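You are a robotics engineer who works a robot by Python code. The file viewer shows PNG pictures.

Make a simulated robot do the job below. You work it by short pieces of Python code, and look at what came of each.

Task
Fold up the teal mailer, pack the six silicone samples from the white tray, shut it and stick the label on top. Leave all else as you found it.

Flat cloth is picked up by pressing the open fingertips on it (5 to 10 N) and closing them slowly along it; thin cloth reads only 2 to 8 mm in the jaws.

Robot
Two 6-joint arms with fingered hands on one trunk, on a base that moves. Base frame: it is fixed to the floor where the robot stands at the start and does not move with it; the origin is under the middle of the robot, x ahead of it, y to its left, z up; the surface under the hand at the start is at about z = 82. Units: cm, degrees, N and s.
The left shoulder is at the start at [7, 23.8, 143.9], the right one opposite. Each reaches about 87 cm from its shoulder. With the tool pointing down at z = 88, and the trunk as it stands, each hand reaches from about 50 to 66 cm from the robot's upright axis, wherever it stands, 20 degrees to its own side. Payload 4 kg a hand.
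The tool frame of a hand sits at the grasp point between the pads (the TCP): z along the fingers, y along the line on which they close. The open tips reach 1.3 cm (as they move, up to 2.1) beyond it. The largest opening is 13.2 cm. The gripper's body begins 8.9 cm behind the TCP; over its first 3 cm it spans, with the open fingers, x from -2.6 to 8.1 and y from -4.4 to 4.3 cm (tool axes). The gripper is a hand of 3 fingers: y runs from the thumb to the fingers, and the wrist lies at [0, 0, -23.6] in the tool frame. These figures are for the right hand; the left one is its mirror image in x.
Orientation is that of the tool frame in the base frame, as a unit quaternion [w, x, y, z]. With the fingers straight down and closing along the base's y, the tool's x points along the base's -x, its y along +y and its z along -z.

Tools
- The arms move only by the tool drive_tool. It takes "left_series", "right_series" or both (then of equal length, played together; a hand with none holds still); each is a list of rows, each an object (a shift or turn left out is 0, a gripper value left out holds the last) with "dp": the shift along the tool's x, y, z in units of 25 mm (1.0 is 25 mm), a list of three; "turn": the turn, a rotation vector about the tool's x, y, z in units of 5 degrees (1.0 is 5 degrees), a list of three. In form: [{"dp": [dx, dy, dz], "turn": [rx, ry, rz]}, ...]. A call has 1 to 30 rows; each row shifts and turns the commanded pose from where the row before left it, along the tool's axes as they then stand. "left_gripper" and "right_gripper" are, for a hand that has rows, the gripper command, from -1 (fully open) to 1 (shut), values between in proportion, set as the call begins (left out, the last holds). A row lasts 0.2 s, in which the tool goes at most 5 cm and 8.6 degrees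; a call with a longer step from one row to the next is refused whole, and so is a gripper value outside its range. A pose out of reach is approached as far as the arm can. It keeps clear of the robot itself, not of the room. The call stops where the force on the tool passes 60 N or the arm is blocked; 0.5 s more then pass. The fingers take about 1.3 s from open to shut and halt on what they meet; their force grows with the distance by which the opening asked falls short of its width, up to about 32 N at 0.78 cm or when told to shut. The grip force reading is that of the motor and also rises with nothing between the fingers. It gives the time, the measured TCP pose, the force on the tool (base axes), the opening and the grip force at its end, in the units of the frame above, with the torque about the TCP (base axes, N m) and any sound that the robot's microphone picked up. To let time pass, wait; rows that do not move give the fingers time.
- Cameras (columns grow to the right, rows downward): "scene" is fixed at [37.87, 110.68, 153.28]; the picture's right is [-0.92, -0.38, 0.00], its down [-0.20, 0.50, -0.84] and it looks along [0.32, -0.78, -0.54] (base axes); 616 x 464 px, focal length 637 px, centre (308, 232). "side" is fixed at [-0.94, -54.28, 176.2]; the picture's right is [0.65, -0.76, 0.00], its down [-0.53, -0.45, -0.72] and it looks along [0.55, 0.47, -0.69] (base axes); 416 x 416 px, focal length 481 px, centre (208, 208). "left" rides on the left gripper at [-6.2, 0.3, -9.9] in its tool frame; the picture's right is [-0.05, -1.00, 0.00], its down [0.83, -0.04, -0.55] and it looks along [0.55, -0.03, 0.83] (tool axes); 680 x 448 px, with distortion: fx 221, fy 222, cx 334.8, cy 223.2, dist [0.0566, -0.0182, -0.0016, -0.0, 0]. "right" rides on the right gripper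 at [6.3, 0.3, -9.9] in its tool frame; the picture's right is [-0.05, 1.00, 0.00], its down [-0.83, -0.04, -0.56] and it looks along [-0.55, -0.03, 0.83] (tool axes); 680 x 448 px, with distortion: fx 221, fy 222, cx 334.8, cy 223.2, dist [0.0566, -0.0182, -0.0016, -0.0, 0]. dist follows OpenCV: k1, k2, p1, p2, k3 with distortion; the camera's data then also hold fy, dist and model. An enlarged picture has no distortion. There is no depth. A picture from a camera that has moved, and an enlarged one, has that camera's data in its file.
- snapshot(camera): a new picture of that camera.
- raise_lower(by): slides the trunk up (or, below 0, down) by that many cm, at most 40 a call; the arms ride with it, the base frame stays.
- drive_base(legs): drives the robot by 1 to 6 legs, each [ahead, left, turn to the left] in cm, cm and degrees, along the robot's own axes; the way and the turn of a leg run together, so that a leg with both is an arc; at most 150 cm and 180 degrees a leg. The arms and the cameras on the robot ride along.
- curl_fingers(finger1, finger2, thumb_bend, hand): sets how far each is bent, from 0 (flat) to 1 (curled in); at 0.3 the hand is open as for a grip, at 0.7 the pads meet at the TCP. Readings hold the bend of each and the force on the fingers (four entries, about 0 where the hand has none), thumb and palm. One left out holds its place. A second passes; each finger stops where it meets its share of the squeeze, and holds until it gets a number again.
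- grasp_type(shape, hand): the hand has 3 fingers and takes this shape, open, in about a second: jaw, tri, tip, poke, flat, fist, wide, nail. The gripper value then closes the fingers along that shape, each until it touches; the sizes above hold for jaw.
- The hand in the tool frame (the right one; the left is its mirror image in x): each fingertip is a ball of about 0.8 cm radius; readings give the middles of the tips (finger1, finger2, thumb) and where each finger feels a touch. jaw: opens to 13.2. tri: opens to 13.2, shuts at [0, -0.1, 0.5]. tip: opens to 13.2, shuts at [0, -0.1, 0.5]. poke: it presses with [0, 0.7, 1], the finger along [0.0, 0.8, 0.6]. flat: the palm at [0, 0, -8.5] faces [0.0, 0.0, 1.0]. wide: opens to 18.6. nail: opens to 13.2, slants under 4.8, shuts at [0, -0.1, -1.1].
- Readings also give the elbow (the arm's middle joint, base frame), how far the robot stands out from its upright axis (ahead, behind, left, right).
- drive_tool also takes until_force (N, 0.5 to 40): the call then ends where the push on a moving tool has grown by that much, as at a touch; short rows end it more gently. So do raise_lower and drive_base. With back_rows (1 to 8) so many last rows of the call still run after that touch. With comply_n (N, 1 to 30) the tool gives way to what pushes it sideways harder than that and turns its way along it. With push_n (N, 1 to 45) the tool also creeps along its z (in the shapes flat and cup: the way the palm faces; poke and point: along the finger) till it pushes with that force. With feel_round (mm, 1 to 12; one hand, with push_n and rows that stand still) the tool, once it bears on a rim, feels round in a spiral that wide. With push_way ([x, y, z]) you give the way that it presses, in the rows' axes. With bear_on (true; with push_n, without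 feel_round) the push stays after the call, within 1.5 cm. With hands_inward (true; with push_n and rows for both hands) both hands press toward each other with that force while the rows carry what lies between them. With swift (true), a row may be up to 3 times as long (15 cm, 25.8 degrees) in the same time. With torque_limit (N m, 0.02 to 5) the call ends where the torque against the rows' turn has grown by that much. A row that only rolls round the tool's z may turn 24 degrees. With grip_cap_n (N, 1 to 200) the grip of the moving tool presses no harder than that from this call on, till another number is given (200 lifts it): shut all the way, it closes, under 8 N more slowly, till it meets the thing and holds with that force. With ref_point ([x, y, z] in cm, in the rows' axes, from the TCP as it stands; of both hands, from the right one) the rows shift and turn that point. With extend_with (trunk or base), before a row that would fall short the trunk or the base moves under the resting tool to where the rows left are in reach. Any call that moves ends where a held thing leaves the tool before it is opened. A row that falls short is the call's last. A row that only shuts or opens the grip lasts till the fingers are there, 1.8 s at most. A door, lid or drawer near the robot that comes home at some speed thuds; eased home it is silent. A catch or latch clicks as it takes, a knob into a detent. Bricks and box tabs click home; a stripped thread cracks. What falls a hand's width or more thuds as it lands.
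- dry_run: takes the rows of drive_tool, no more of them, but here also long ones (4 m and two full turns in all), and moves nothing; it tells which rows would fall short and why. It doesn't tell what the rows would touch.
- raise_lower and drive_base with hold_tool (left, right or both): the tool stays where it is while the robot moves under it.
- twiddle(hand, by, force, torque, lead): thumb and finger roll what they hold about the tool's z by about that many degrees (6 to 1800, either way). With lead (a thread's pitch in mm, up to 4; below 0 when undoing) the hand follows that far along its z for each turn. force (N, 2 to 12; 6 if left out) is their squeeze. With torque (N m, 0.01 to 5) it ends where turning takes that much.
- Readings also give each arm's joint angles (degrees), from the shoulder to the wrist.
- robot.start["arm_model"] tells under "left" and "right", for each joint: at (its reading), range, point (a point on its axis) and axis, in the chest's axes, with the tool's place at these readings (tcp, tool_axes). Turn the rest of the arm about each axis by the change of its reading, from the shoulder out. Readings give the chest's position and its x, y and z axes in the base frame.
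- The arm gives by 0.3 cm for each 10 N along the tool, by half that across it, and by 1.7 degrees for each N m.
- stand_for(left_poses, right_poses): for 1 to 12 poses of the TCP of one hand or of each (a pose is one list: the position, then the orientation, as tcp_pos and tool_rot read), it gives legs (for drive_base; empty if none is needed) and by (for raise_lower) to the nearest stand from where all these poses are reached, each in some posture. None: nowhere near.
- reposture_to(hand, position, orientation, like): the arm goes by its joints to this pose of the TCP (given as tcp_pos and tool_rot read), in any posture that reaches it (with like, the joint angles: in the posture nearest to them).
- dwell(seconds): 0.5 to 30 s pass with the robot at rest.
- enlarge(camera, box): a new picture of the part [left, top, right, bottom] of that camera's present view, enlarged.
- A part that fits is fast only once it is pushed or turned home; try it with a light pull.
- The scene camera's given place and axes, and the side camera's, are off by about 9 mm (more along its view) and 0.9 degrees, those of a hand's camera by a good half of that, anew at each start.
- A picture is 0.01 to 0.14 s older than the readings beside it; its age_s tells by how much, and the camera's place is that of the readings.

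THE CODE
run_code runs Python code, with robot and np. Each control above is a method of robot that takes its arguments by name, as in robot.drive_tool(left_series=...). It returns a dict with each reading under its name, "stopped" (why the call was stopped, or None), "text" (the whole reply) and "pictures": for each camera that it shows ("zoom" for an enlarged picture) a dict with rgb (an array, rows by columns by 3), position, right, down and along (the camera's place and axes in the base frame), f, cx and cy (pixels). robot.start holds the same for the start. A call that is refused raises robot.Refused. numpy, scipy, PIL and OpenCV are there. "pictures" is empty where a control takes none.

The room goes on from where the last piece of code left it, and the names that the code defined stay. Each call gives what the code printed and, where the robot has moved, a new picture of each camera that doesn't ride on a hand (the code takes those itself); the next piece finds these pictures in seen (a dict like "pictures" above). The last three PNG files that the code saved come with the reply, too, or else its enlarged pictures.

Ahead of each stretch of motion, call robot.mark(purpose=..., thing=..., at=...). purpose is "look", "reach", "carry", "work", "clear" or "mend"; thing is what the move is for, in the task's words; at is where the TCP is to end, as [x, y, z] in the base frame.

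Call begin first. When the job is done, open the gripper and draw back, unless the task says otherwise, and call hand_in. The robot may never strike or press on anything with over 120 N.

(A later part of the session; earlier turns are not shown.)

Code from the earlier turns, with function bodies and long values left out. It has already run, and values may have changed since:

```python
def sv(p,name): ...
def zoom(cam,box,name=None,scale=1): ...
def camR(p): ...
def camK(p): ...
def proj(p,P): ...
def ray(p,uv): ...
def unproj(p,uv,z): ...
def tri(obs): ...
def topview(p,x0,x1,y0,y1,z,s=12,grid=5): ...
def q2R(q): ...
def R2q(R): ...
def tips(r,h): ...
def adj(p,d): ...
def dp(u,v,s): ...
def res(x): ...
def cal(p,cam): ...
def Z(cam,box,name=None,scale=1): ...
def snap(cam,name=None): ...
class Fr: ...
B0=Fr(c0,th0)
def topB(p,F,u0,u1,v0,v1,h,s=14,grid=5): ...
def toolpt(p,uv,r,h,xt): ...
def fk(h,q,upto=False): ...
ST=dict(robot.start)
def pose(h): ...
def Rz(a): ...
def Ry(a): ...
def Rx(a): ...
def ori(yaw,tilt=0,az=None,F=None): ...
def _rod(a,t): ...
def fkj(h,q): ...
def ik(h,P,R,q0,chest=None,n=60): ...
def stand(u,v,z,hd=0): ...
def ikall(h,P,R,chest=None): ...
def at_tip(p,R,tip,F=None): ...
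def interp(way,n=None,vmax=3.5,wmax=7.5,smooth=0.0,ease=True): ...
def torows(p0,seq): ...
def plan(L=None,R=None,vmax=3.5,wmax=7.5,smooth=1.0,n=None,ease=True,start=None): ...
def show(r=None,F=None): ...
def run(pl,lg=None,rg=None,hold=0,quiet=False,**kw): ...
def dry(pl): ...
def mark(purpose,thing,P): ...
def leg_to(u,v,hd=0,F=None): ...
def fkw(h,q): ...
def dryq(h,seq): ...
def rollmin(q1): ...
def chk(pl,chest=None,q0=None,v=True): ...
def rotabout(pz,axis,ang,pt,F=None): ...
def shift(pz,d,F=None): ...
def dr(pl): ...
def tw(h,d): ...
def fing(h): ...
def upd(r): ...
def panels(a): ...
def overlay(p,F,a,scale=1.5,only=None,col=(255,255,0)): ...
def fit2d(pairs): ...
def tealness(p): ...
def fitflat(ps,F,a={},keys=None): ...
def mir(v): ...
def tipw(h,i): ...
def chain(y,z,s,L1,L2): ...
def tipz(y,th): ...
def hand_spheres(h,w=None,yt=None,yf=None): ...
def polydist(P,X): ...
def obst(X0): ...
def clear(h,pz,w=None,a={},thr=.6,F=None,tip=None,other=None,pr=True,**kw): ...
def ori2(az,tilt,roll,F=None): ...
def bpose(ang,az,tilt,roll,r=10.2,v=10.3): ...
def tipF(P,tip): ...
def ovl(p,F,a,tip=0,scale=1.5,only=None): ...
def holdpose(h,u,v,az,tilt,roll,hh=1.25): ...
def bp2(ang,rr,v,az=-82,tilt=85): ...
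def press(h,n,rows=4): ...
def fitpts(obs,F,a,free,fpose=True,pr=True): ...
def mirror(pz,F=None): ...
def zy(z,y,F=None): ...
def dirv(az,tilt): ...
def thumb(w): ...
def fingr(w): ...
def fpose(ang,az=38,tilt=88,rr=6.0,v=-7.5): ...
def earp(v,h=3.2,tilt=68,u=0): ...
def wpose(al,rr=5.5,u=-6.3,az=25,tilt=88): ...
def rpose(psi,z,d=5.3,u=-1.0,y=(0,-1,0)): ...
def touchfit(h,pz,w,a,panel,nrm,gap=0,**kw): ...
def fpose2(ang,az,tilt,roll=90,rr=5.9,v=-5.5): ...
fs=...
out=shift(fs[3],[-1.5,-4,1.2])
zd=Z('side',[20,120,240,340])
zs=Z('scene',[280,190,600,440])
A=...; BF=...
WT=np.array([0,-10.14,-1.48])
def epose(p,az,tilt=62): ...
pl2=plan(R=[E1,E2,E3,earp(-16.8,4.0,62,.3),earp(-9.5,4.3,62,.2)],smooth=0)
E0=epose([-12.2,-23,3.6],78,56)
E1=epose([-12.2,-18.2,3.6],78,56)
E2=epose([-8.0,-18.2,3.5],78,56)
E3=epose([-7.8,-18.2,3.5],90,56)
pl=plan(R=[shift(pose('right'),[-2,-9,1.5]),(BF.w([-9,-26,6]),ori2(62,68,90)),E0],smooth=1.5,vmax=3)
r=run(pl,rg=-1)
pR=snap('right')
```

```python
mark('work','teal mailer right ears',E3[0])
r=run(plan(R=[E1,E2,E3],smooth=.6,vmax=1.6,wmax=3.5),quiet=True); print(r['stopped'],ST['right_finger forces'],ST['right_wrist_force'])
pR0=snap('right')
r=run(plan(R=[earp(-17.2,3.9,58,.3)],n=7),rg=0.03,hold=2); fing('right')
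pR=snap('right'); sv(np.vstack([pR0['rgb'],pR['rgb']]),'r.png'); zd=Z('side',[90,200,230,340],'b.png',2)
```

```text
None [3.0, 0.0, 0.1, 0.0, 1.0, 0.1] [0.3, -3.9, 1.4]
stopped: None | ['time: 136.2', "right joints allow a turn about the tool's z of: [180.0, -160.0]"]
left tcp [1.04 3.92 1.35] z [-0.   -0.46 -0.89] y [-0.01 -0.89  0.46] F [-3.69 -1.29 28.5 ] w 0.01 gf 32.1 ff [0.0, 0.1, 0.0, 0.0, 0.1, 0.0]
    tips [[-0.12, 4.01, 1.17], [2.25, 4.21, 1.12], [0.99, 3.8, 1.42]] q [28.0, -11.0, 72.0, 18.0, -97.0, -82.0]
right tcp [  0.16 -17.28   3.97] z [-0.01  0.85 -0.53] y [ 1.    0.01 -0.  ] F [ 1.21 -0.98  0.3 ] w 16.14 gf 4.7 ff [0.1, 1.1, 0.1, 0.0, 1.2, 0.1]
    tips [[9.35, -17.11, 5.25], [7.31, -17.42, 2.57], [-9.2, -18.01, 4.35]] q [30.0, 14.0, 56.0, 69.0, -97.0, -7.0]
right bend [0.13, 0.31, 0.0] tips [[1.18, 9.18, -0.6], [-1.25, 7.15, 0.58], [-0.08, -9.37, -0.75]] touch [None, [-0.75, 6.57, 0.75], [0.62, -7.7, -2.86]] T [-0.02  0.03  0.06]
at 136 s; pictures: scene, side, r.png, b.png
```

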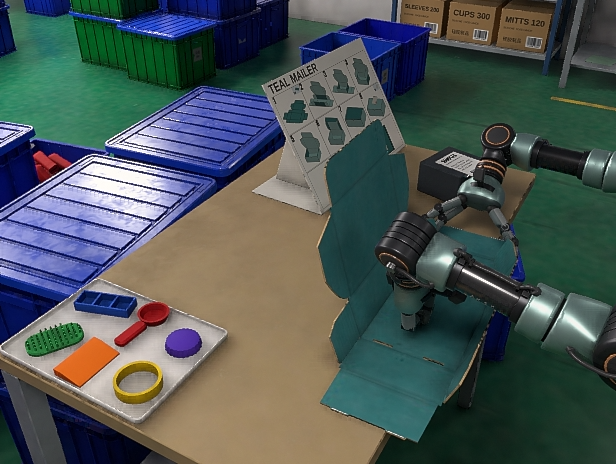

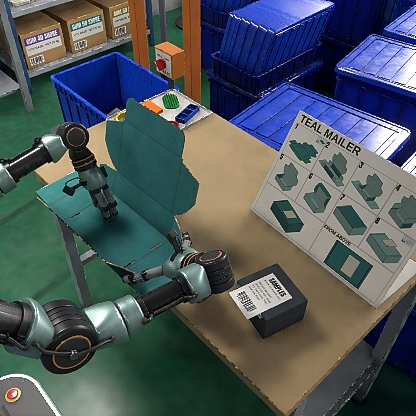

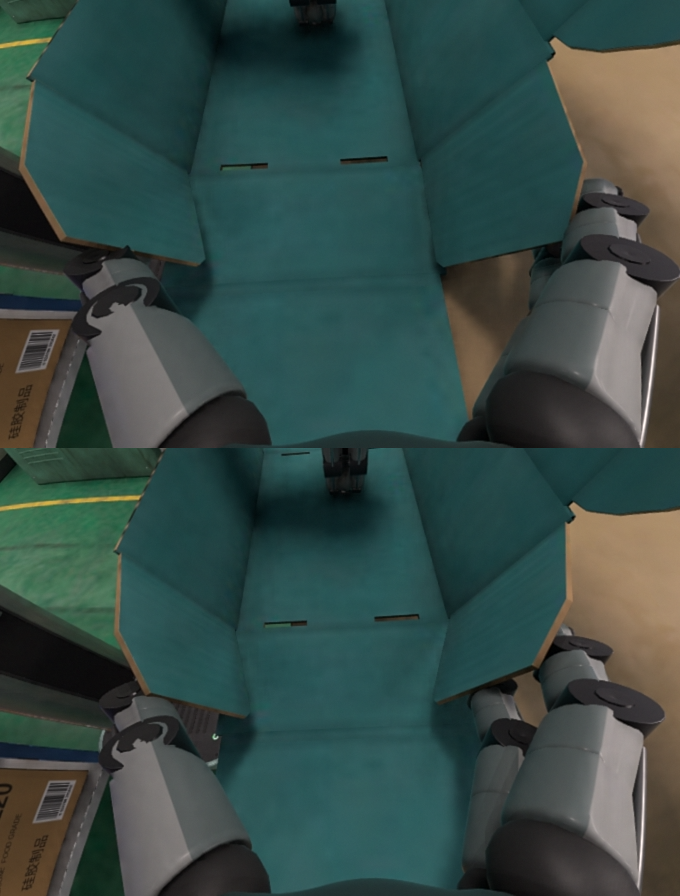

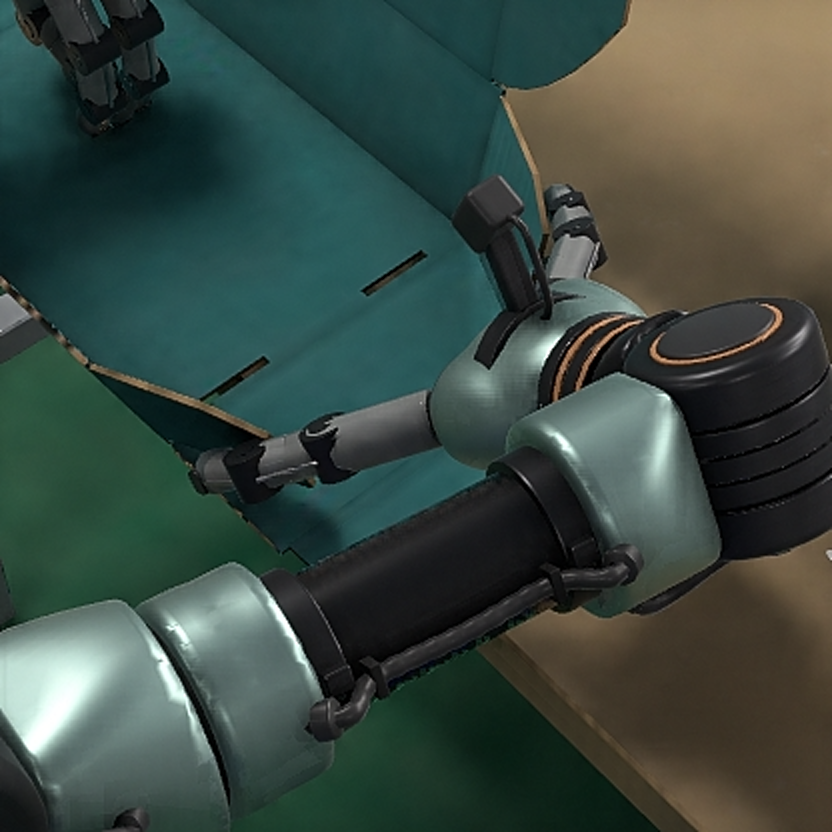

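```python
for i in range(2):
    r=upd(robot.drive_tool(right_series=[{'dp':[0,0,0]}]*5)); print(ST['time'],ST['right_gripper_width'],ST['right_grasp_force'],ST['right_fingertips'],ST['right_finger forces'],r['stopped'])
pR=snap('right','r.png')
```

```text
137.7 14.68 6.8 [[1.24, 8.3, -0.05], [-1.18, 6.24, 0.72], [0.03, -8.57, -0.3]] [0.1, 1.2, 0.0, 0.1, 0.9, 0.0] None
139.2 10.59 5.1 [[1.28, 6.2, 0.82], [-1.23, 4.39, 0.57], [-0.01, -6.55, 0.65]] [1.3, 0.0, 0.1, 0.0, 1.3, 0.0] None
at 139 s; pictures: scene, side, r.png
```

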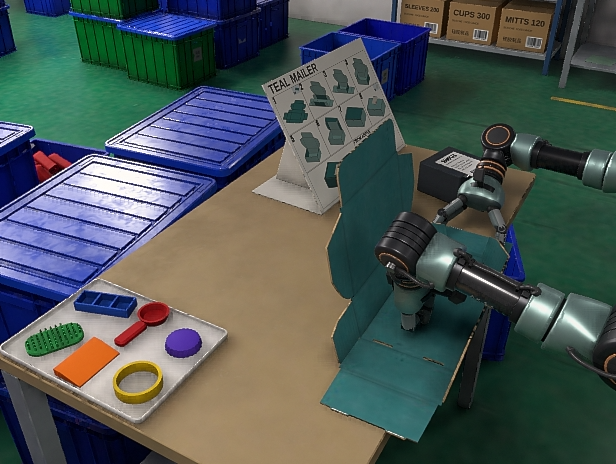

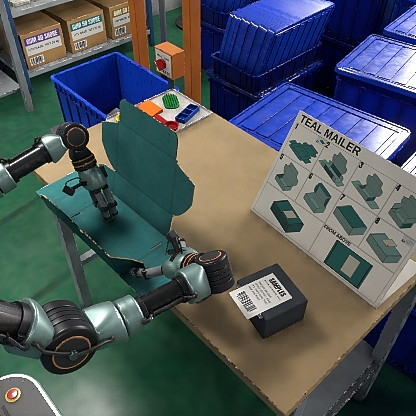

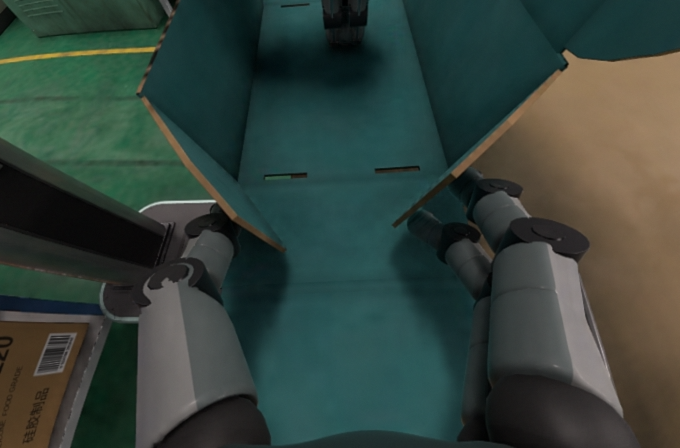

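```python
e=earp(-12.0,4.7,58,.2)
mark('work','teal mailer right ears',earp(-9.5,4.7,58,.2)[0])
r=run(plan(R=[e],vmax=.9)); fing('right')
pR=snap('right','r.png'); zd=Z('side',[90,190,230,330],'b.png',2)
```

```text
stopped: None | ['time: 141.5', "right joints allow a turn about the tool's z of: [170.0, -170.0]"]
left tcp [1.05 3.93 1.35] z [-0.   -0.46 -0.89] y [-0.01 -0.89  0.46] F [-4.14  0.17 28.8 ] w 0.01 gf 32.0 ff [0.0, 0.0, 0.1, 0.0, 0.0, 0.0]
    tips [[-0.11, 4.02, 1.17], [2.26, 4.23, 1.12], [1.0, 3.82, 1.42]] q [28.0, -11.0, 72.0, 18.0, -97.0, -82.0]
right tcp [  0.3  -11.9    4.86] z [-0.    0.85 -0.52] y [1.   0.01 0.  ] F [ 0.44 -2.27  0.9 ] w 8.64 gf 1.0 ff [0.7, 0.0, 0.0, 0.1, 1.1, 0.0]
    tips [[5.39, -10.77, 5.62], [5.37, -12.01, 3.53], [-5.04, -11.56, 4.61]] q [28.0, 9.0, 62.0, 66.0, -95.0, -2.0]
right bend [0.44, 0.44, 0.44] tips [[1.22, 5.1, 0.55], [-1.21, 5.07, 0.59], [-0.01, -5.34, 0.44]] touch [[1.62, 5.36, 1.36], None, [0.54, -5.8, 1.32]] T [ 0.01 -0.03  0.  ]
at 142 s; pictures: scene, side, r.png, b.png
```

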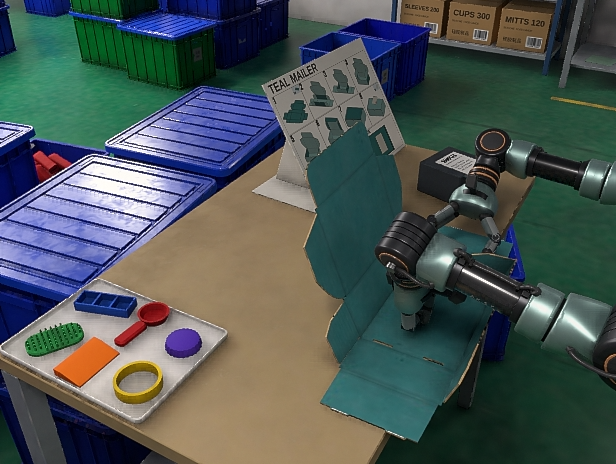

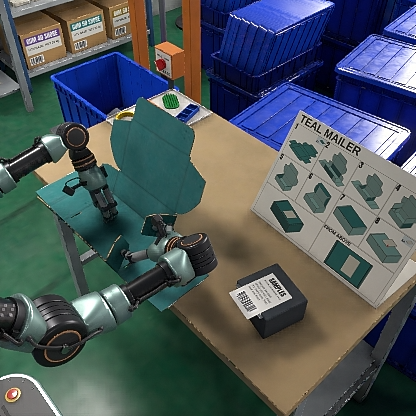

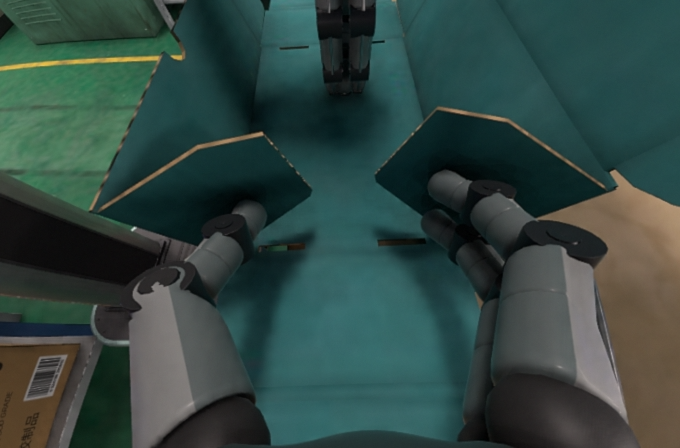

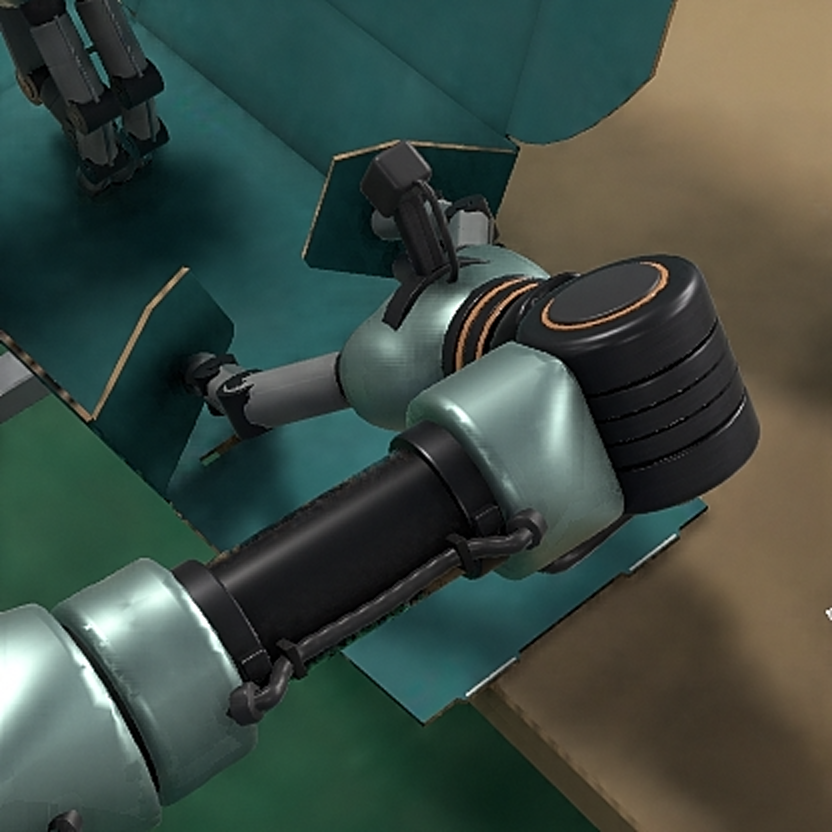

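```python
e=shift(pose('right'),[0,2.7,-.2])
r=run(plan(R=[e],vmax=.7),quiet=True); print(r['stopped'],ST['right_finger forces'],ST['right_wrist_force'])
pR0=snap('right'); zd0=Z('side',[90,190,230,330])
e=shift(pose('right'),[-1,-13,1])
mark('clear','teal mailer right ears',e[0])
r=run(plan(R=[e],vmax=2.2)); fing('right')
pR=snap('right'); sv(np.vstack([pR0['rgb'],pR['rgb']]),'r.png'); zd=Z('side',[90,190,230,330],'b.png',2)
```

```text
None [0.5, 0.0, 0.0, 0.1, 0.7, 0.0] [0.5, -0.8, 0.7]
stopped: stopped in row 6 (right hand): the held thing left the tool; the commanded pose is now the measured one | ['time: 144.6', "right joints allow a turn about the tool's z of: [170.0, -160.0]", 'stopped in row 6 (right hand): the held thing left the tool; the commanded pose is now the measured one']
left tcp [1.05 3.95 1.36] z [ 0.   -0.46 -0.89] y [-0.02 -0.89  0.46] F [-4.06 -2.54 29.3 ] w 0.01 gf 32.2 ff [0.1, 0.0, 0.1, 0.0, 0.0, 0.0]
    tips [[-0.12, 4.04, 1.18], [2.26, 4.24, 1.13], [1.0, 3.84, 1.43]] q [28.0, -11.0, 72.0, 18.0, -97.0, -82.0]
right tcp [ -0.2  -15.79   5.11] z [-0.    0.85 -0.53] y [ 1.  0. -0.] F [-0.02  0.2   0.1 ] w 8.9 gf 0.1 ff [0.0, 0.0, 0.0, 0.1, 0.1, 0.0]
    tips [[5.16, -14.71, 5.86], [5.07, -15.8, 3.83], [-5.57, -15.45, 4.92]] q [29.0, 14.0, 61.0, 70.0, -97.0, -4.0]
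right bend [0.43, 0.43, 0.43] tips [[1.21, 5.36, 0.51], [-1.1, 5.27, 0.65], [0.02, -5.37, 0.41]] touch None T [-0.01 -0.   -0.04]
at 145 s; pictures: scene, side, r.png, b.png
```

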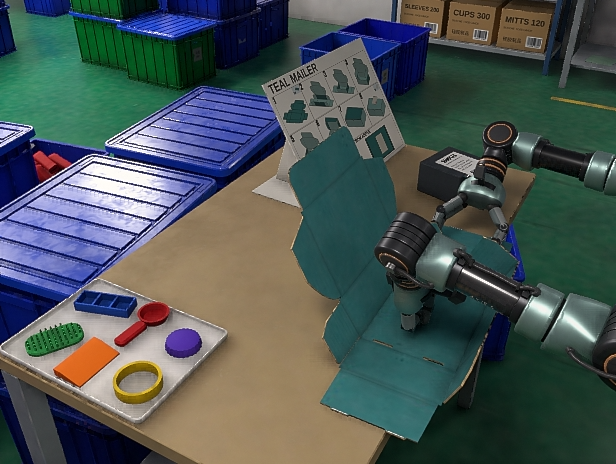

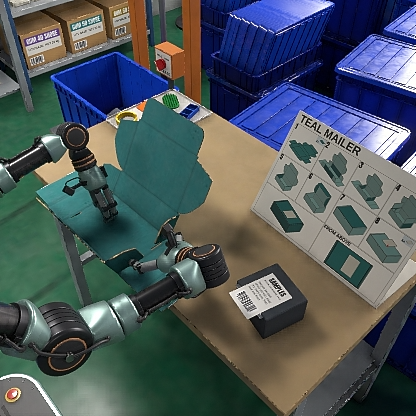

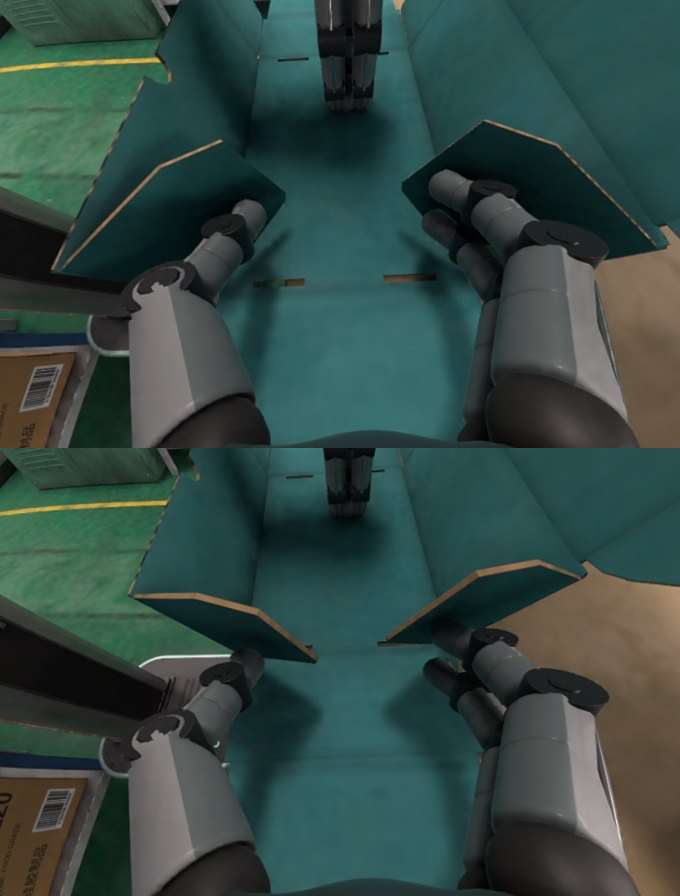

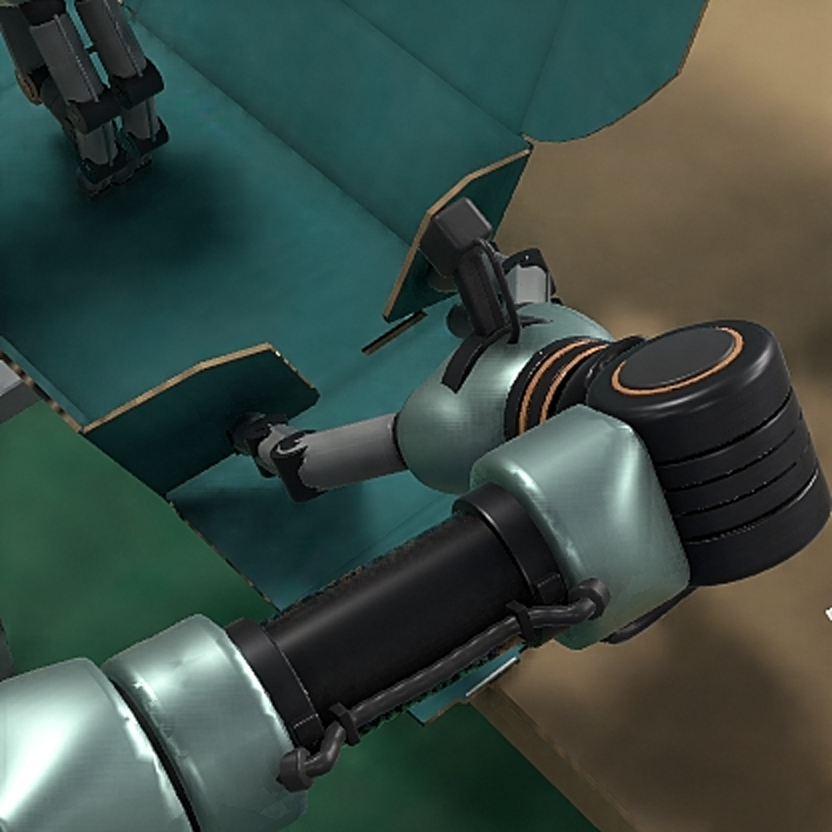

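```python
zs=Z('scene',[240,100,600,440])
obsv=[(zd,2,'feR',5,84,430),(zd,2,'feR',4,205,361),(zd,2,'feR',3,270,345),(zd,2,'feR',2,317,391),(zd,2,'beR',5,528,151),(zd,2,'beR',4,432,208),(zd,2,'beR',2,386,316),
(pR,1,'feR',5,134,595-448),(pR,1,'feR',4,207,596-448),(pR,1,'feR',3,257,611-448),(pR,1,'feR',2,316,657-448),(pR,1,'beR',5,582,575-448),(pR,1,'beR',4,540,563-448),(pR,1,'beR',3,476,571-448),(pR,1,'beR',2,388,637-448)]
_,A1=fitpts(obsv,BF,{**A,'f':60,'b':60,'feR':70,'beR':70},['f','b','feR','beR'],fpose=False)
_,A0=fitpts([(pR0,1,'feR',5,58,270),(pR0,1,'feR',4,160,168),(pR0,1,'feR',3,220,142),(pR0,1,'feR',2,285,194),(pR0,1,'beR',5,665,245),(pR0,1,'beR',4,558,148),(pR0,1,'beR',3,486,121),(pR0,1,'beR',2,402,186)],BF,{**A,'f':55,'b':55,'feR':130,'beR':130},['f','b','feR','beR'],fpose=False)
sv(ovl(zd,BF,A1,scale=2),'b.png'); sv(ovl(pR,BF,A1),'r.png'); sv(ovl(zs,BF,A1),'a.png')
```

```text
centre [-15.56  -0.49] dth 1.17 {'f': 66.8, 'b': 56.5, 'feR': 70.5, 'beR': 74.6} res [ -3.  -2.  -4.   2.  -0.  -2.   2.   0.   1.  -1.  37. -30.  -2.  -1.   2.  -1.  -7.  -1.   5.   1.   3.   2.  -3.   4.  -3.   1.  -0.   4.  -2.
   1.]
centre [-15.56  -0.49] dth 1.17 {'f': 66.9, 'b': 58.9, 'feR': 137.0, 'beR': 135.0} res [ 4. -1. -2.  1.  1. -0.  1. -2. -9.  4.  1.  1. -1.  1.  0. -4.]
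at 145 s; pictures: b.png, r.png, a.png
```

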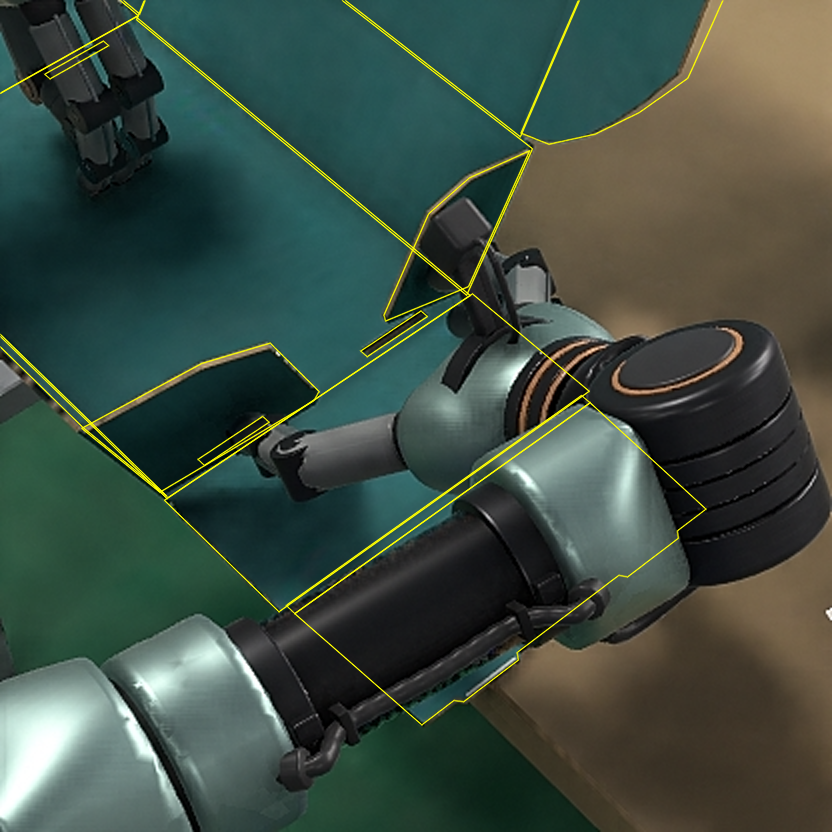

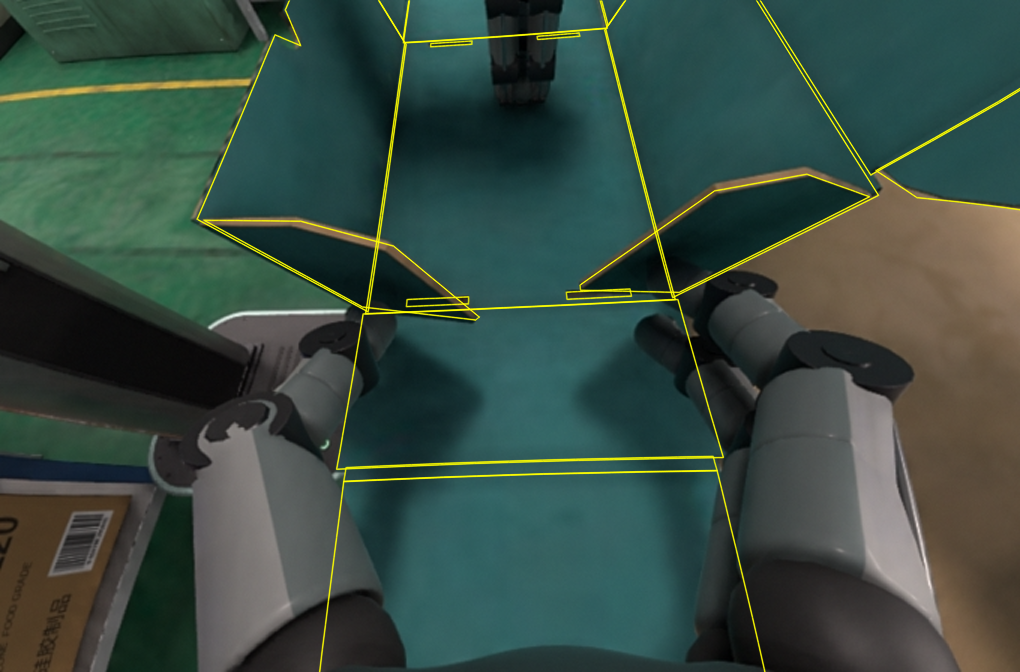

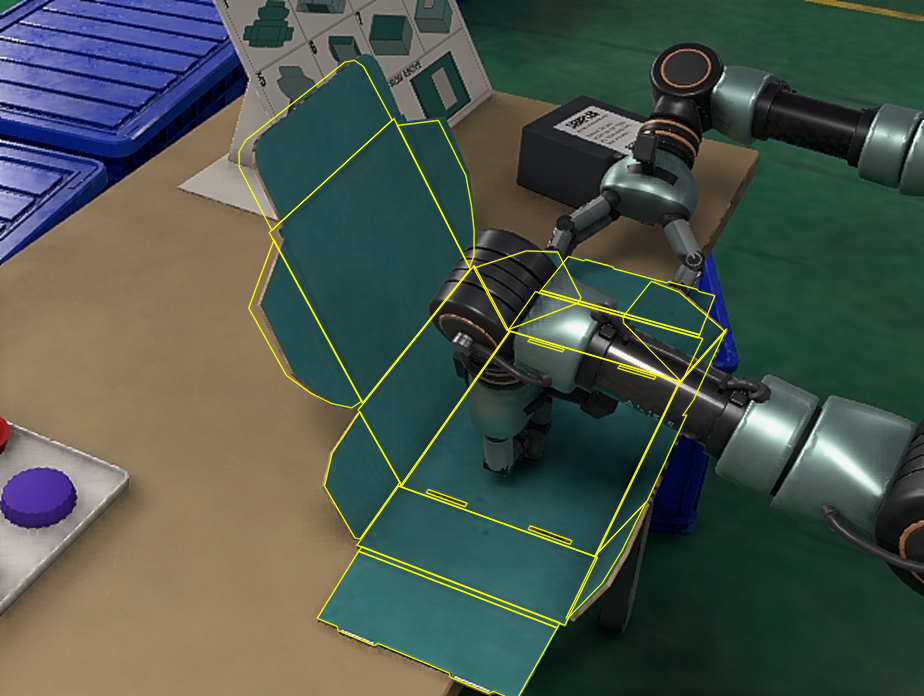

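```python
A={**A1,'b':59}
W=5.5
def tpose(p,az,tilt,beta,tip=None):
    R=ori2(az,tilt,90-beta); return at_tip(p,R,thumb(W) if tip is None else tip,BF),R
def mind(h,pz,w,a,panel,sel=None):
    S,N=hand_spheres(h,w); d=polydist(panels(a)[panel],BF.l(pz[0]+S[:,:3]@pz[1].T))-.1-S[:,3]
    if sel: d=np.where([n.startswith(sel) for n in N],d,99)
    return d.min()
def psi_of(h,pz,a,s='R',sel='f'):
    best=0
    for p in range(175,-1,-2):
        if mind(h,pz,W,{**a,'r'+s:p/2,'i'+s:p/2},'i'+s,sel)<0: return p+1
    return 0
pf=[tpose([u,-17.9,hh],az,t,b) for u,hh,az,t,b in[(-7.0,1.9,12,77,-42),(-6.9,1.5,12,77,-25),(-6.7,1.45,13,77,0),(-6.4,1.45,15,77,25),(-6.2,1.45,17,77,50),(-6.1,1.45,18,77,72),(-6.1,1.45,18,77,92)]]
for pz in pf:
    ps=psi_of('right',pz,A); print(ps,BF.l(pz[0]+np.array([[1.2,3.55,.9],[-1.2,3.55,.9]])@pz[1].T).round(1).tolist(),end=''); clear('right',pz,W,{**A,'rR':ps/2,'iR':ps/2},thr=1.0)
p_out=shift(pf[0],[-5,-1,0])
pl=plan(R=[shift(pose('right'),[-2,-7,1]),(BF.w([-13,-25,4]),ori2(45,70,105)),p_out,pf[0]],smooth=1.5,vmax=3); q=chk(pl); dr(pl)
for i,pz in enumerate(pl['right']):
    for w in (W,9 if i<6 else W):
        o=clear('right',pz,w,A,pr=False,thr=.8)
        if o: print(i,w,o)
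chk(plan(R=pf,start={'right':pf[0]},smooth=0),q0=q)
```

```text
0 [[-6.6, -24.1, -1.9], [-7.3, -22.6, -3.6]]    {'wR': ('thtip', 0.7)}
6 [[-5.9, -24.8, -0.4], [-6.5, -23.9, -2.5]]    {'wR': ('thtip', 0.3), 'iR': ('f13', 0.1), 'table': ('f1tip', 0.9)}
38 [[-4.8, -24.8, 2.6], [-5.3, -24.9, 0.3]]    {'wR': ('thtip', 0.3), 'iR': ('f1tip', -0.0), 'table': ('f2tip', 0.4)}
68 [[-3.9, -23.4, 5.5], [-4.1, -24.5, 3.3]]    {'wR': ('thtip', 0.3), 'iR': ('f1tip', 0.0)}
92 [[-3.8, -21.0, 7.5], [-3.6, -22.9, 6.0]]    {'wR': ('th3', 0.2), 'iR': ('f1tip', 0.0)}
110 [[-4.2, -18.4, 8.5], [-3.7, -20.6, 7.7]]    {'wR': ('th3', 0.1), 'rR': ('th3', 0.9), 'iR': ('f1tip', 0.1)}
110 [[-5.0, -16.0, 8.4], [-4.2, -18.3, 8.5]]    {'feR': ('f1tip', 0.7), 'wR': ('th3', 0.0), 'rR': ('th2', 0.7), 'iR': ('f2tip', 0.0)}
right rows 19 bad [] rollmargin 11.6 maxstep 10 end [-26.   4. 101. 101. -12.  32.] min [-33.   4.  60.  71. -99.  -5.] max [ 29.  39. 106. 118. -12.  32.]
dry {}
0 5.5 {'beR': ('f1tip', 0.7)}
17 5.5 {'wR': ('thtip', 0.7)}
17 5.5 {'wR': ('thtip', 0.7)}
18 5.5 {'wR': ('thtip', 0.7)}
18 5.5 {'wR': ('thtip', 0.7)}
right rows 20 bad [] rollmargin 10.9 maxstep 7 end [-24.   3. 110.  65. -20. -67.] min [-25.   3. 101.  65. -20. -67.] max [-23.   8. 110. 100. -12.  30.]
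at 145 s; pictures: scene, side
```

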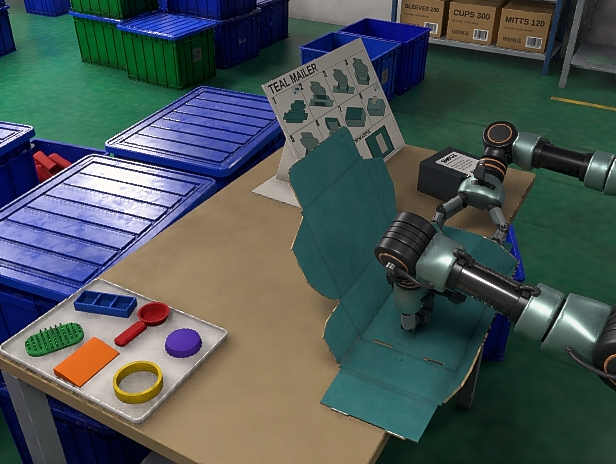

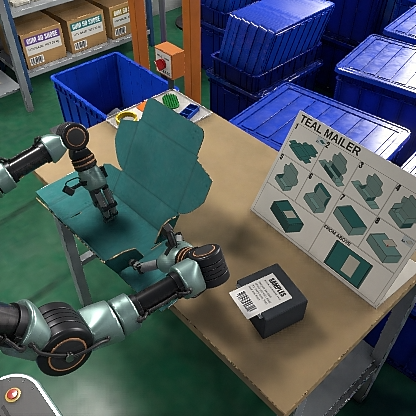

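```python
W=4.6
pf=[tpose([u,v,hh],az,t,b) for u,v,hh,az,t,b in[(-7.0,-18.5,1.9,14,75,-50),(-6.9,-18.5,1.5,14,75,-30),(-6.7,-18.5,1.45,15,75,0),(-6.4,-18.3,1.45,16,75,25),(-6.2,-18.0,1.5,17,75,48),(-6.1,-17.8,1.55,18,75,70)]]
for pz in pf:
    ps=psi_of('right',pz,A); print(ps,BF.l(pz[0]+np.array([[1.2,3.1,.85],[-1.2,3.1,.85]])@pz[1].T).round(1).tolist(),end=''); clear('right',pz,W,{**A,'rR':ps/2,'iR':ps/2},thr=1.0)
p_out=shift(pf[0],[-4,-.6,0])
pl=plan(R=[shift(pose('right'),[-2,-7,1]),(BF.w([-13,-25,4]),ori2(45,68,110)),p_out],smooth=1.5,vmax=3); q=chk(pl); dr(pl)
for i,pz in enumerate(pl['right']):
    for w in (W,9 if i<6 else W):
        o=clear('right',pz,w,A,pr=False,thr=.8)
        if o: print(i,w,o)
mark('reach','teal mailer right side wall',pf[0][0])
r=run(pl,rg=0.505); fing('right')
pR=snap('right'); sv(ovl(pR,BF,A),'r.png'); zd=Z('side',[90,190,230,330]); sv(ovl(zd,BF,A,scale=2),'b.png')
```

```text
0 [[-6.8, -23.6, -2.0], [-7.7, -21.9, -3.5]]    {'wR': ('thtip', 0.7)}
4 [[-6.0, -24.5, -0.5], [-6.8, -23.4, -2.5]]    {'wR': ('thtip', 0.3), 'iR': ('f13', 0.1)}
40 [[-4.8, -24.5, 2.6], [-5.4, -24.6, 0.3]]    {'wR': ('thtip', 0.3), 'iR': ('f1tip', -0.1), 'table': ('f2tip', 0.5)}
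70 [[-4.1, -23.0, 5.1], [-4.3, -24.1, 3.0]]    {'wR': ('thtip', 0.3), 'iR': ('f1tip', -0.0)}
94 [[-3.9, -20.7, 6.8], [-3.8, -22.6, 5.2]]    {'wR': ('th3', 0.2), 'iR': ('f1tip', -0.0)}
112 [[-4.2, -18.3, 7.6], [-3.7, -20.5, 6.8]]    {'wR': ('th3', 0.1), 'iR': ('f1tip', -0.1)}
right rows 18 bad [] rollmargin 14.0 maxstep 10 end [-32.   8. 106. 101. -13.  42.] min [-32.   8.  60.  71. -99.  -5.] max [ 29.  40. 107. 109. -13.  42.]
dry {}
0 4.6 {'beR': ('f1tip', 0.8)}
stopped: None | ['time: 148.7', "right joints allow a turn about the tool's z of: [130.0, -210.0]"]
left tcp [1.05 3.94 1.36] z [ 0.   -0.46 -0.89] y [-0.01 -0.89  0.46] F [-1.84  0.31 27.2 ] w 0.01 gf 32.5 ff [27.0, 0.0, 0.1, 0.0, 0.0, 0.0]
    tips [[-0.12, 4.03, 1.18], [2.26, 4.24, 1.13], [1.0, 3.83, 1.43]] q [28.0, -11.0, 72.0, 18.0, -97.0, -82.0]
right tcp [-11.99 -21.61  -0.2 ] z [ 0.94  0.23 -0.26] y [-0.04 -0.67 -0.74] F [-0.05 -0.51  0.1 ] w 4.52 gf 0.0 ff [0.0, 0.0, 0.1, 0.0, 0.1, 0.0]
    tips [[-11.15, -24.4, -1.84], [-12.08, -22.76, -3.41], [-11.53, -19.29, 2.11]] q [-33.0, 8.0, 106.0, 102.0, -13.0, 42.0]
right bend [0.56, 0.56, 0.56] tips [[1.24, 3.06, 0.57], [-1.21, 3.15, 0.49], [-0.04, -3.28, 0.37]] touch None T [-0.04 -0.04 -0.01]
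at 149 s; pictures: scene, side, r.png, b.png
```

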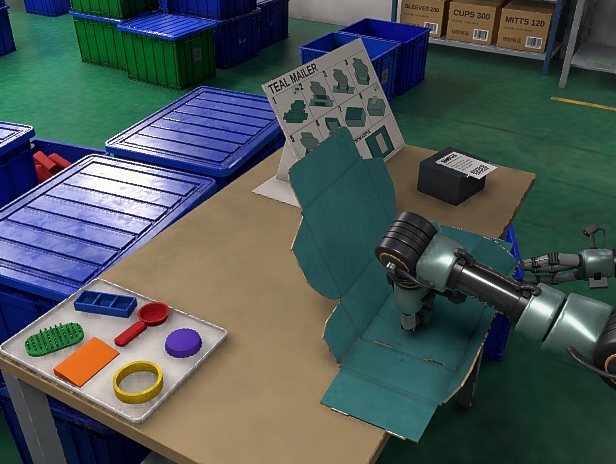

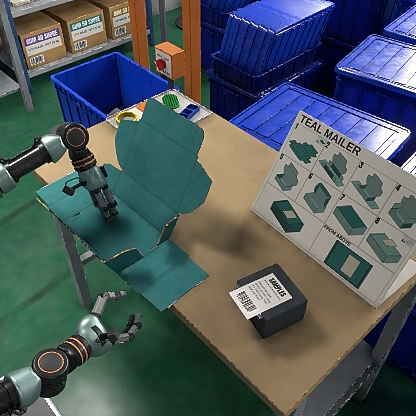

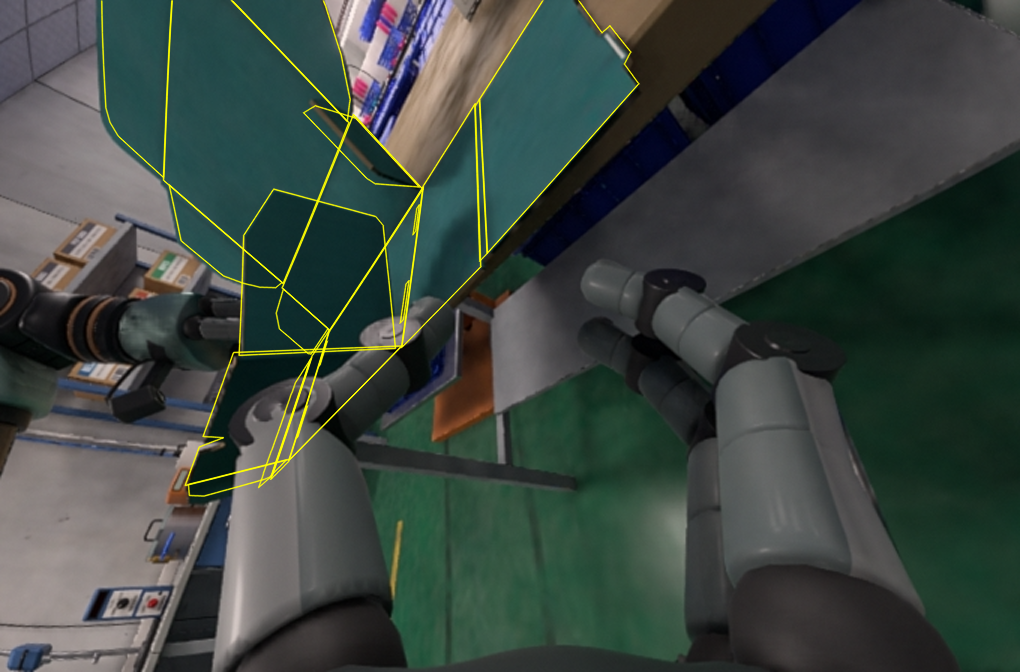

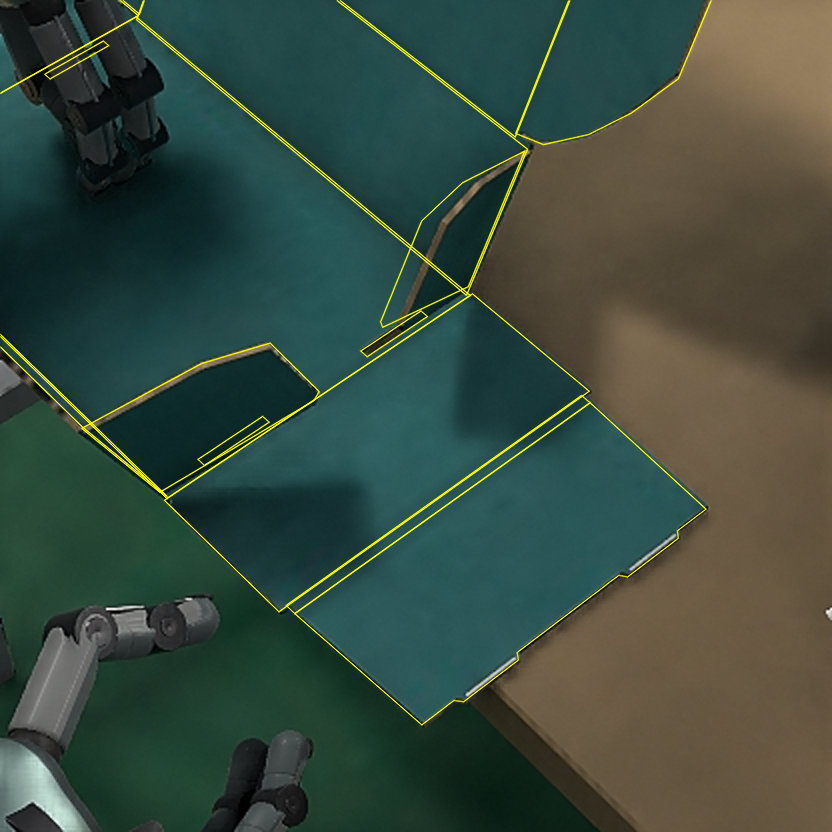

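```python
for nm,uv,xt in [('t j2',(278,402),1.05),('t j3',(390,330),1.0),('f j2',(787,343),2.25),('f j3',(675,281),2.2),('f tip',(606,286),1.2)]:
    print(nm,toolpt(pR,dp(*uv,1.5),ST,'right',xt))
def tipz(y,th): return np.interp(y,[0,3,5.2,6.3,7.45,8.7,10.2],[.3,.38,.43,.62,.45,-.2,-1.48] if th else [.4,.53,.56,.75,.5,-.1,-1.2])
S,N=hand_spheres('right',4.55); print([(n,s[1:3].round(2).tolist()) for n,s,i in zip(N,S,range(99)) if i in(5,9,12,31,35,38)])
```

```text
t j2 [ 1.05 -5.37 -4.7 ]
t j3 [ 1.   -3.74 -1.91]
f j2 [ 2.25  4.72 -4.97]
f j3 [ 2.2   3.98 -2.13]
f tip [ 1.2   2.87 -0.2 ]
[('f12', [5.39, -4.49]), ('f13', [4.07, -1.37]), ('f1tip', [3.08, 0.53]), ('th2', [-5.61, -4.53]), ('th3', [-3.83, -1.65]), ('thtip', [-3.14, 0.38])]
at 149 s; pictures: none, as the robot has not moved
```

```python
pf=[tpose([u,v,hh],az,t,b) for u,v,hh,az,t,b in[(-7.0,-18.5,1.8,14,75,-50),(-6.9,-18.5,1.5,14,75,-30),(-6.8,-18.5,1.45,15,75,0),(-6.5,-18.3,1.45,16,75,25),(-6.3,-18.0,1.5,17,75,48),(-6.2,-17.8,1.55,18,75,68)]]
for pz in pf:
    ps=psi_of('right',pz,A); print(ps,end=''); clear('right',pz,W,{**A,'rR':ps/2,'iR':ps/2},thr=1.0)
mark('work','teal mailer right side wall',pf[-1][0])
r=run(plan(R=[pf[0]],vmax=1.5),quiet=True); print(tipw('right',2),tipw('right',0),ST['right_finger forces'])
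r=run(plan(R=pf[1:3],wmax=5,vmax=1,smooth=.3)); fing('right')
pR=snap('right'); a_={**A,'rR':20,'iR':20}; sv(ovl(pR,BF,a_),'r.png'); zd=Z('side',[90,190,230,330]); sv(ovl(zd,BF,a_,scale=2),'b.png')
```

```text
0    {'wR': ('thtip', 0.6)}
4    {'wR': ('thtip', 0.3), 'iR': ('f13', 0.1), 'table': ('f1tip', 0.9)}
40    {'wR': ('thtip', 0.3), 'iR': ('f1tip', -0.0), 'table': ('f2tip', 0.4)}
70    {'wR': ('thtip', 0.3), 'iR': ('f1tip', -0.0)}
94    {'wR': ('th3', 0.2), 'iR': ('f1tip', -0.1)}
112    {'wR': ('th3', 0.1), 'iR': ('f1tip', 0.0)}
[ -6.89 -18.24   1.97] [ -6.48 -23.35  -1.98] [0.0, 0.0, 0.0, 0.1, 0.0, 0.0]
stopped: None | ['time: 152.9', "right joints allow a turn about the tool's z of: [150.0, -190.0]"]
left tcp [1.05 3.95 1.36] z [ 0.01 -0.46 -0.89] y [-0.01 -0.89  0.46] F [-1.5  -1.06 26.3 ] w 0.01 gf 32.1 ff [27.0, 0.0, 0.0, 0.0, 0.0, 0.0]
    tips [[-0.12, 4.03, 1.18], [2.26, 4.25, 1.14], [1.0, 3.84, 1.43]] q [28.0, -11.0, 72.0, 18.0, -97.0, -82.0]
right tcp [ -6.5  -21.68   1.5 ] z [ 0.93  0.25 -0.26] y [ 0.26 -0.97 -0.01] F [-2.04  2.2   2.1 ] w 4.71 gf 0.1 ff [2.9, 0.1, 0.0, 0.0, 5.7, 0.0]
    tips [[-4.92, -24.45, 2.47], [-5.53, -24.67, 0.18], [-6.95, -18.35, 1.38]] q [-24.0, 9.0, 104.0, 77.0, -15.0, 18.0]
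right bend [0.56, 0.56, 0.55] tips [[1.17, 3.07, 0.53], [-1.21, 3.15, 0.49], [-0.04, -3.34, 0.44]] touch [[1.67, 2.78, 0.51], None, [-0.64, -3.49, 0.88]] T [ 0.31  0.01 -0.01]
at 153 s; pictures: scene, side, r.png, b.png
```

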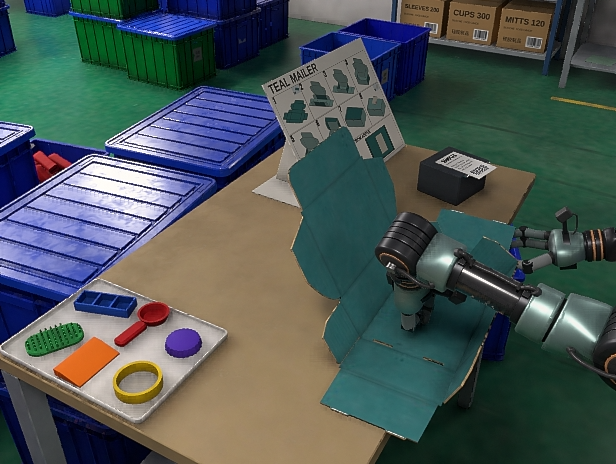

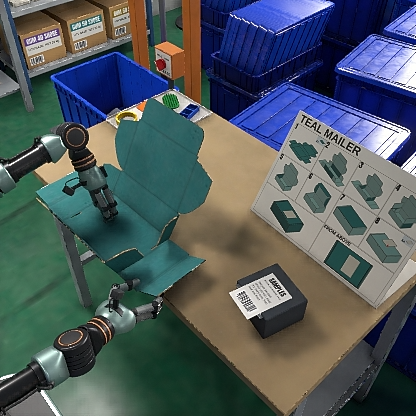

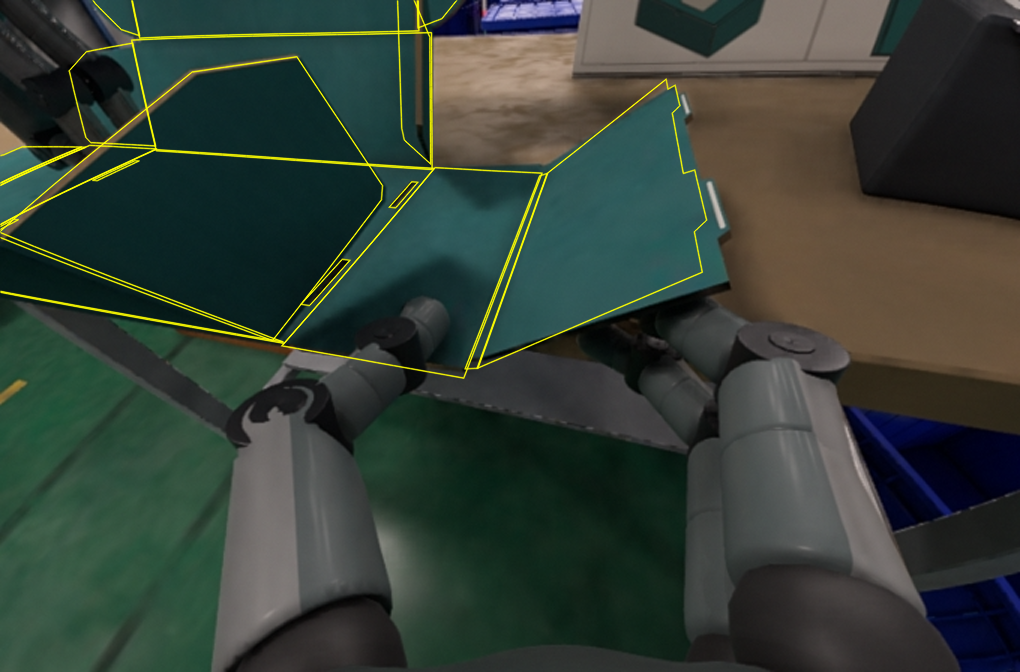

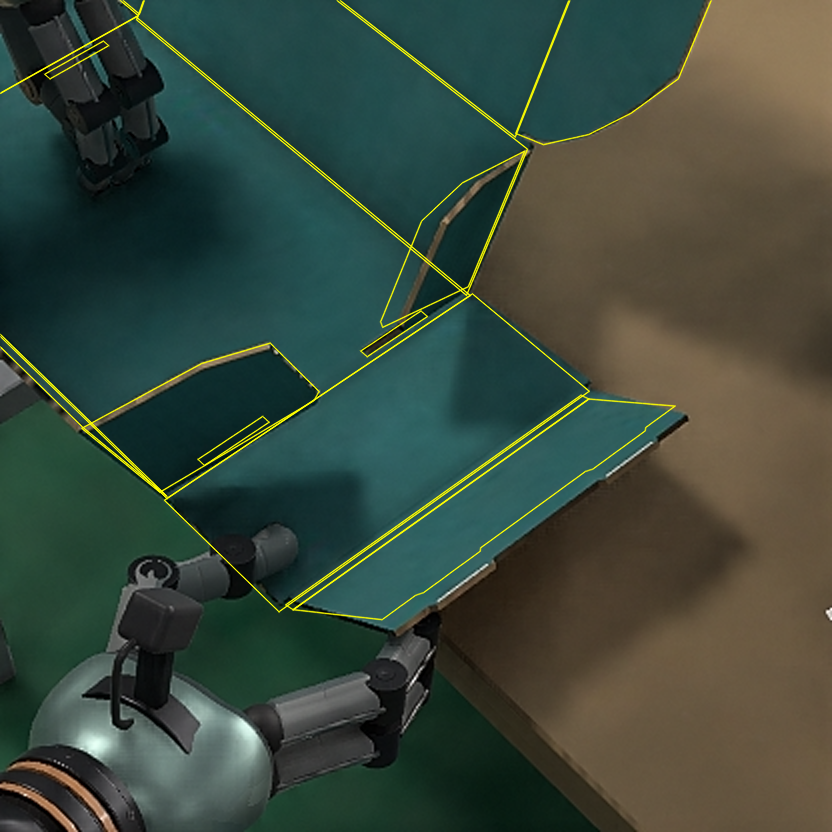

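```python
r=run(plan(R=pf[3:],wmax=6,vmax=1,smooth=.3)); fing('right')
pR=snap('right'); a_={**A,'rR':52,'iR':52}; sv(ovl(pR,BF,a_),'r.png'); zd=Z('side',[90,190,230,330]); sv(ovl(zd,BF,a_,scale=2),'b.png')
```

```text
stopped: None | ['time: 156.0', "right joints allow a turn about the tool's z of: [210.0, -130.0]"]
left tcp [1.05 3.92 1.35] z [ 0.01 -0.46 -0.89] y [-0.01 -0.89  0.46] F [-0.88  0.71 28.1 ] w 0.01 gf 31.7 ff [27.9, 0.0, 0.0, 0.0, 0.0, 0.0]
    tips [[-0.11, 4.01, 1.17], [2.26, 4.22, 1.13], [1.0, 3.81, 1.42]] q [28.0, -11.0, 72.0, 18.0, -97.0, -82.0]
right tcp [ -5.53 -18.83   4.55] z [ 0.92  0.3  -0.26] y [ 0.34 -0.27  0.9 ] F [-1.03 -2.62  2.8 ] w 4.64 gf 0.0 ff [1.4, 0.2, 0.0, 0.0, 2.3, 0.0]
    tips [[-4.22, -18.44, 7.59], [-3.77, -20.65, 6.83], [-6.26, -17.82, 1.42]] q [-23.0, 5.0, 110.0, 59.0, -21.0, -36.0]
right bend [0.56, 0.56, 0.56] tips [[1.17, 3.07, 0.53], [-1.21, 3.15, 0.49], [-0.04, -3.34, 0.44]] touch [[1.68, 2.7, 0.93], None, [-0.34, -4.91, -1.19]] T [ 0.02  0.12 -0.03]
at 156 s; pictures: scene, side, r.png, b.png
```

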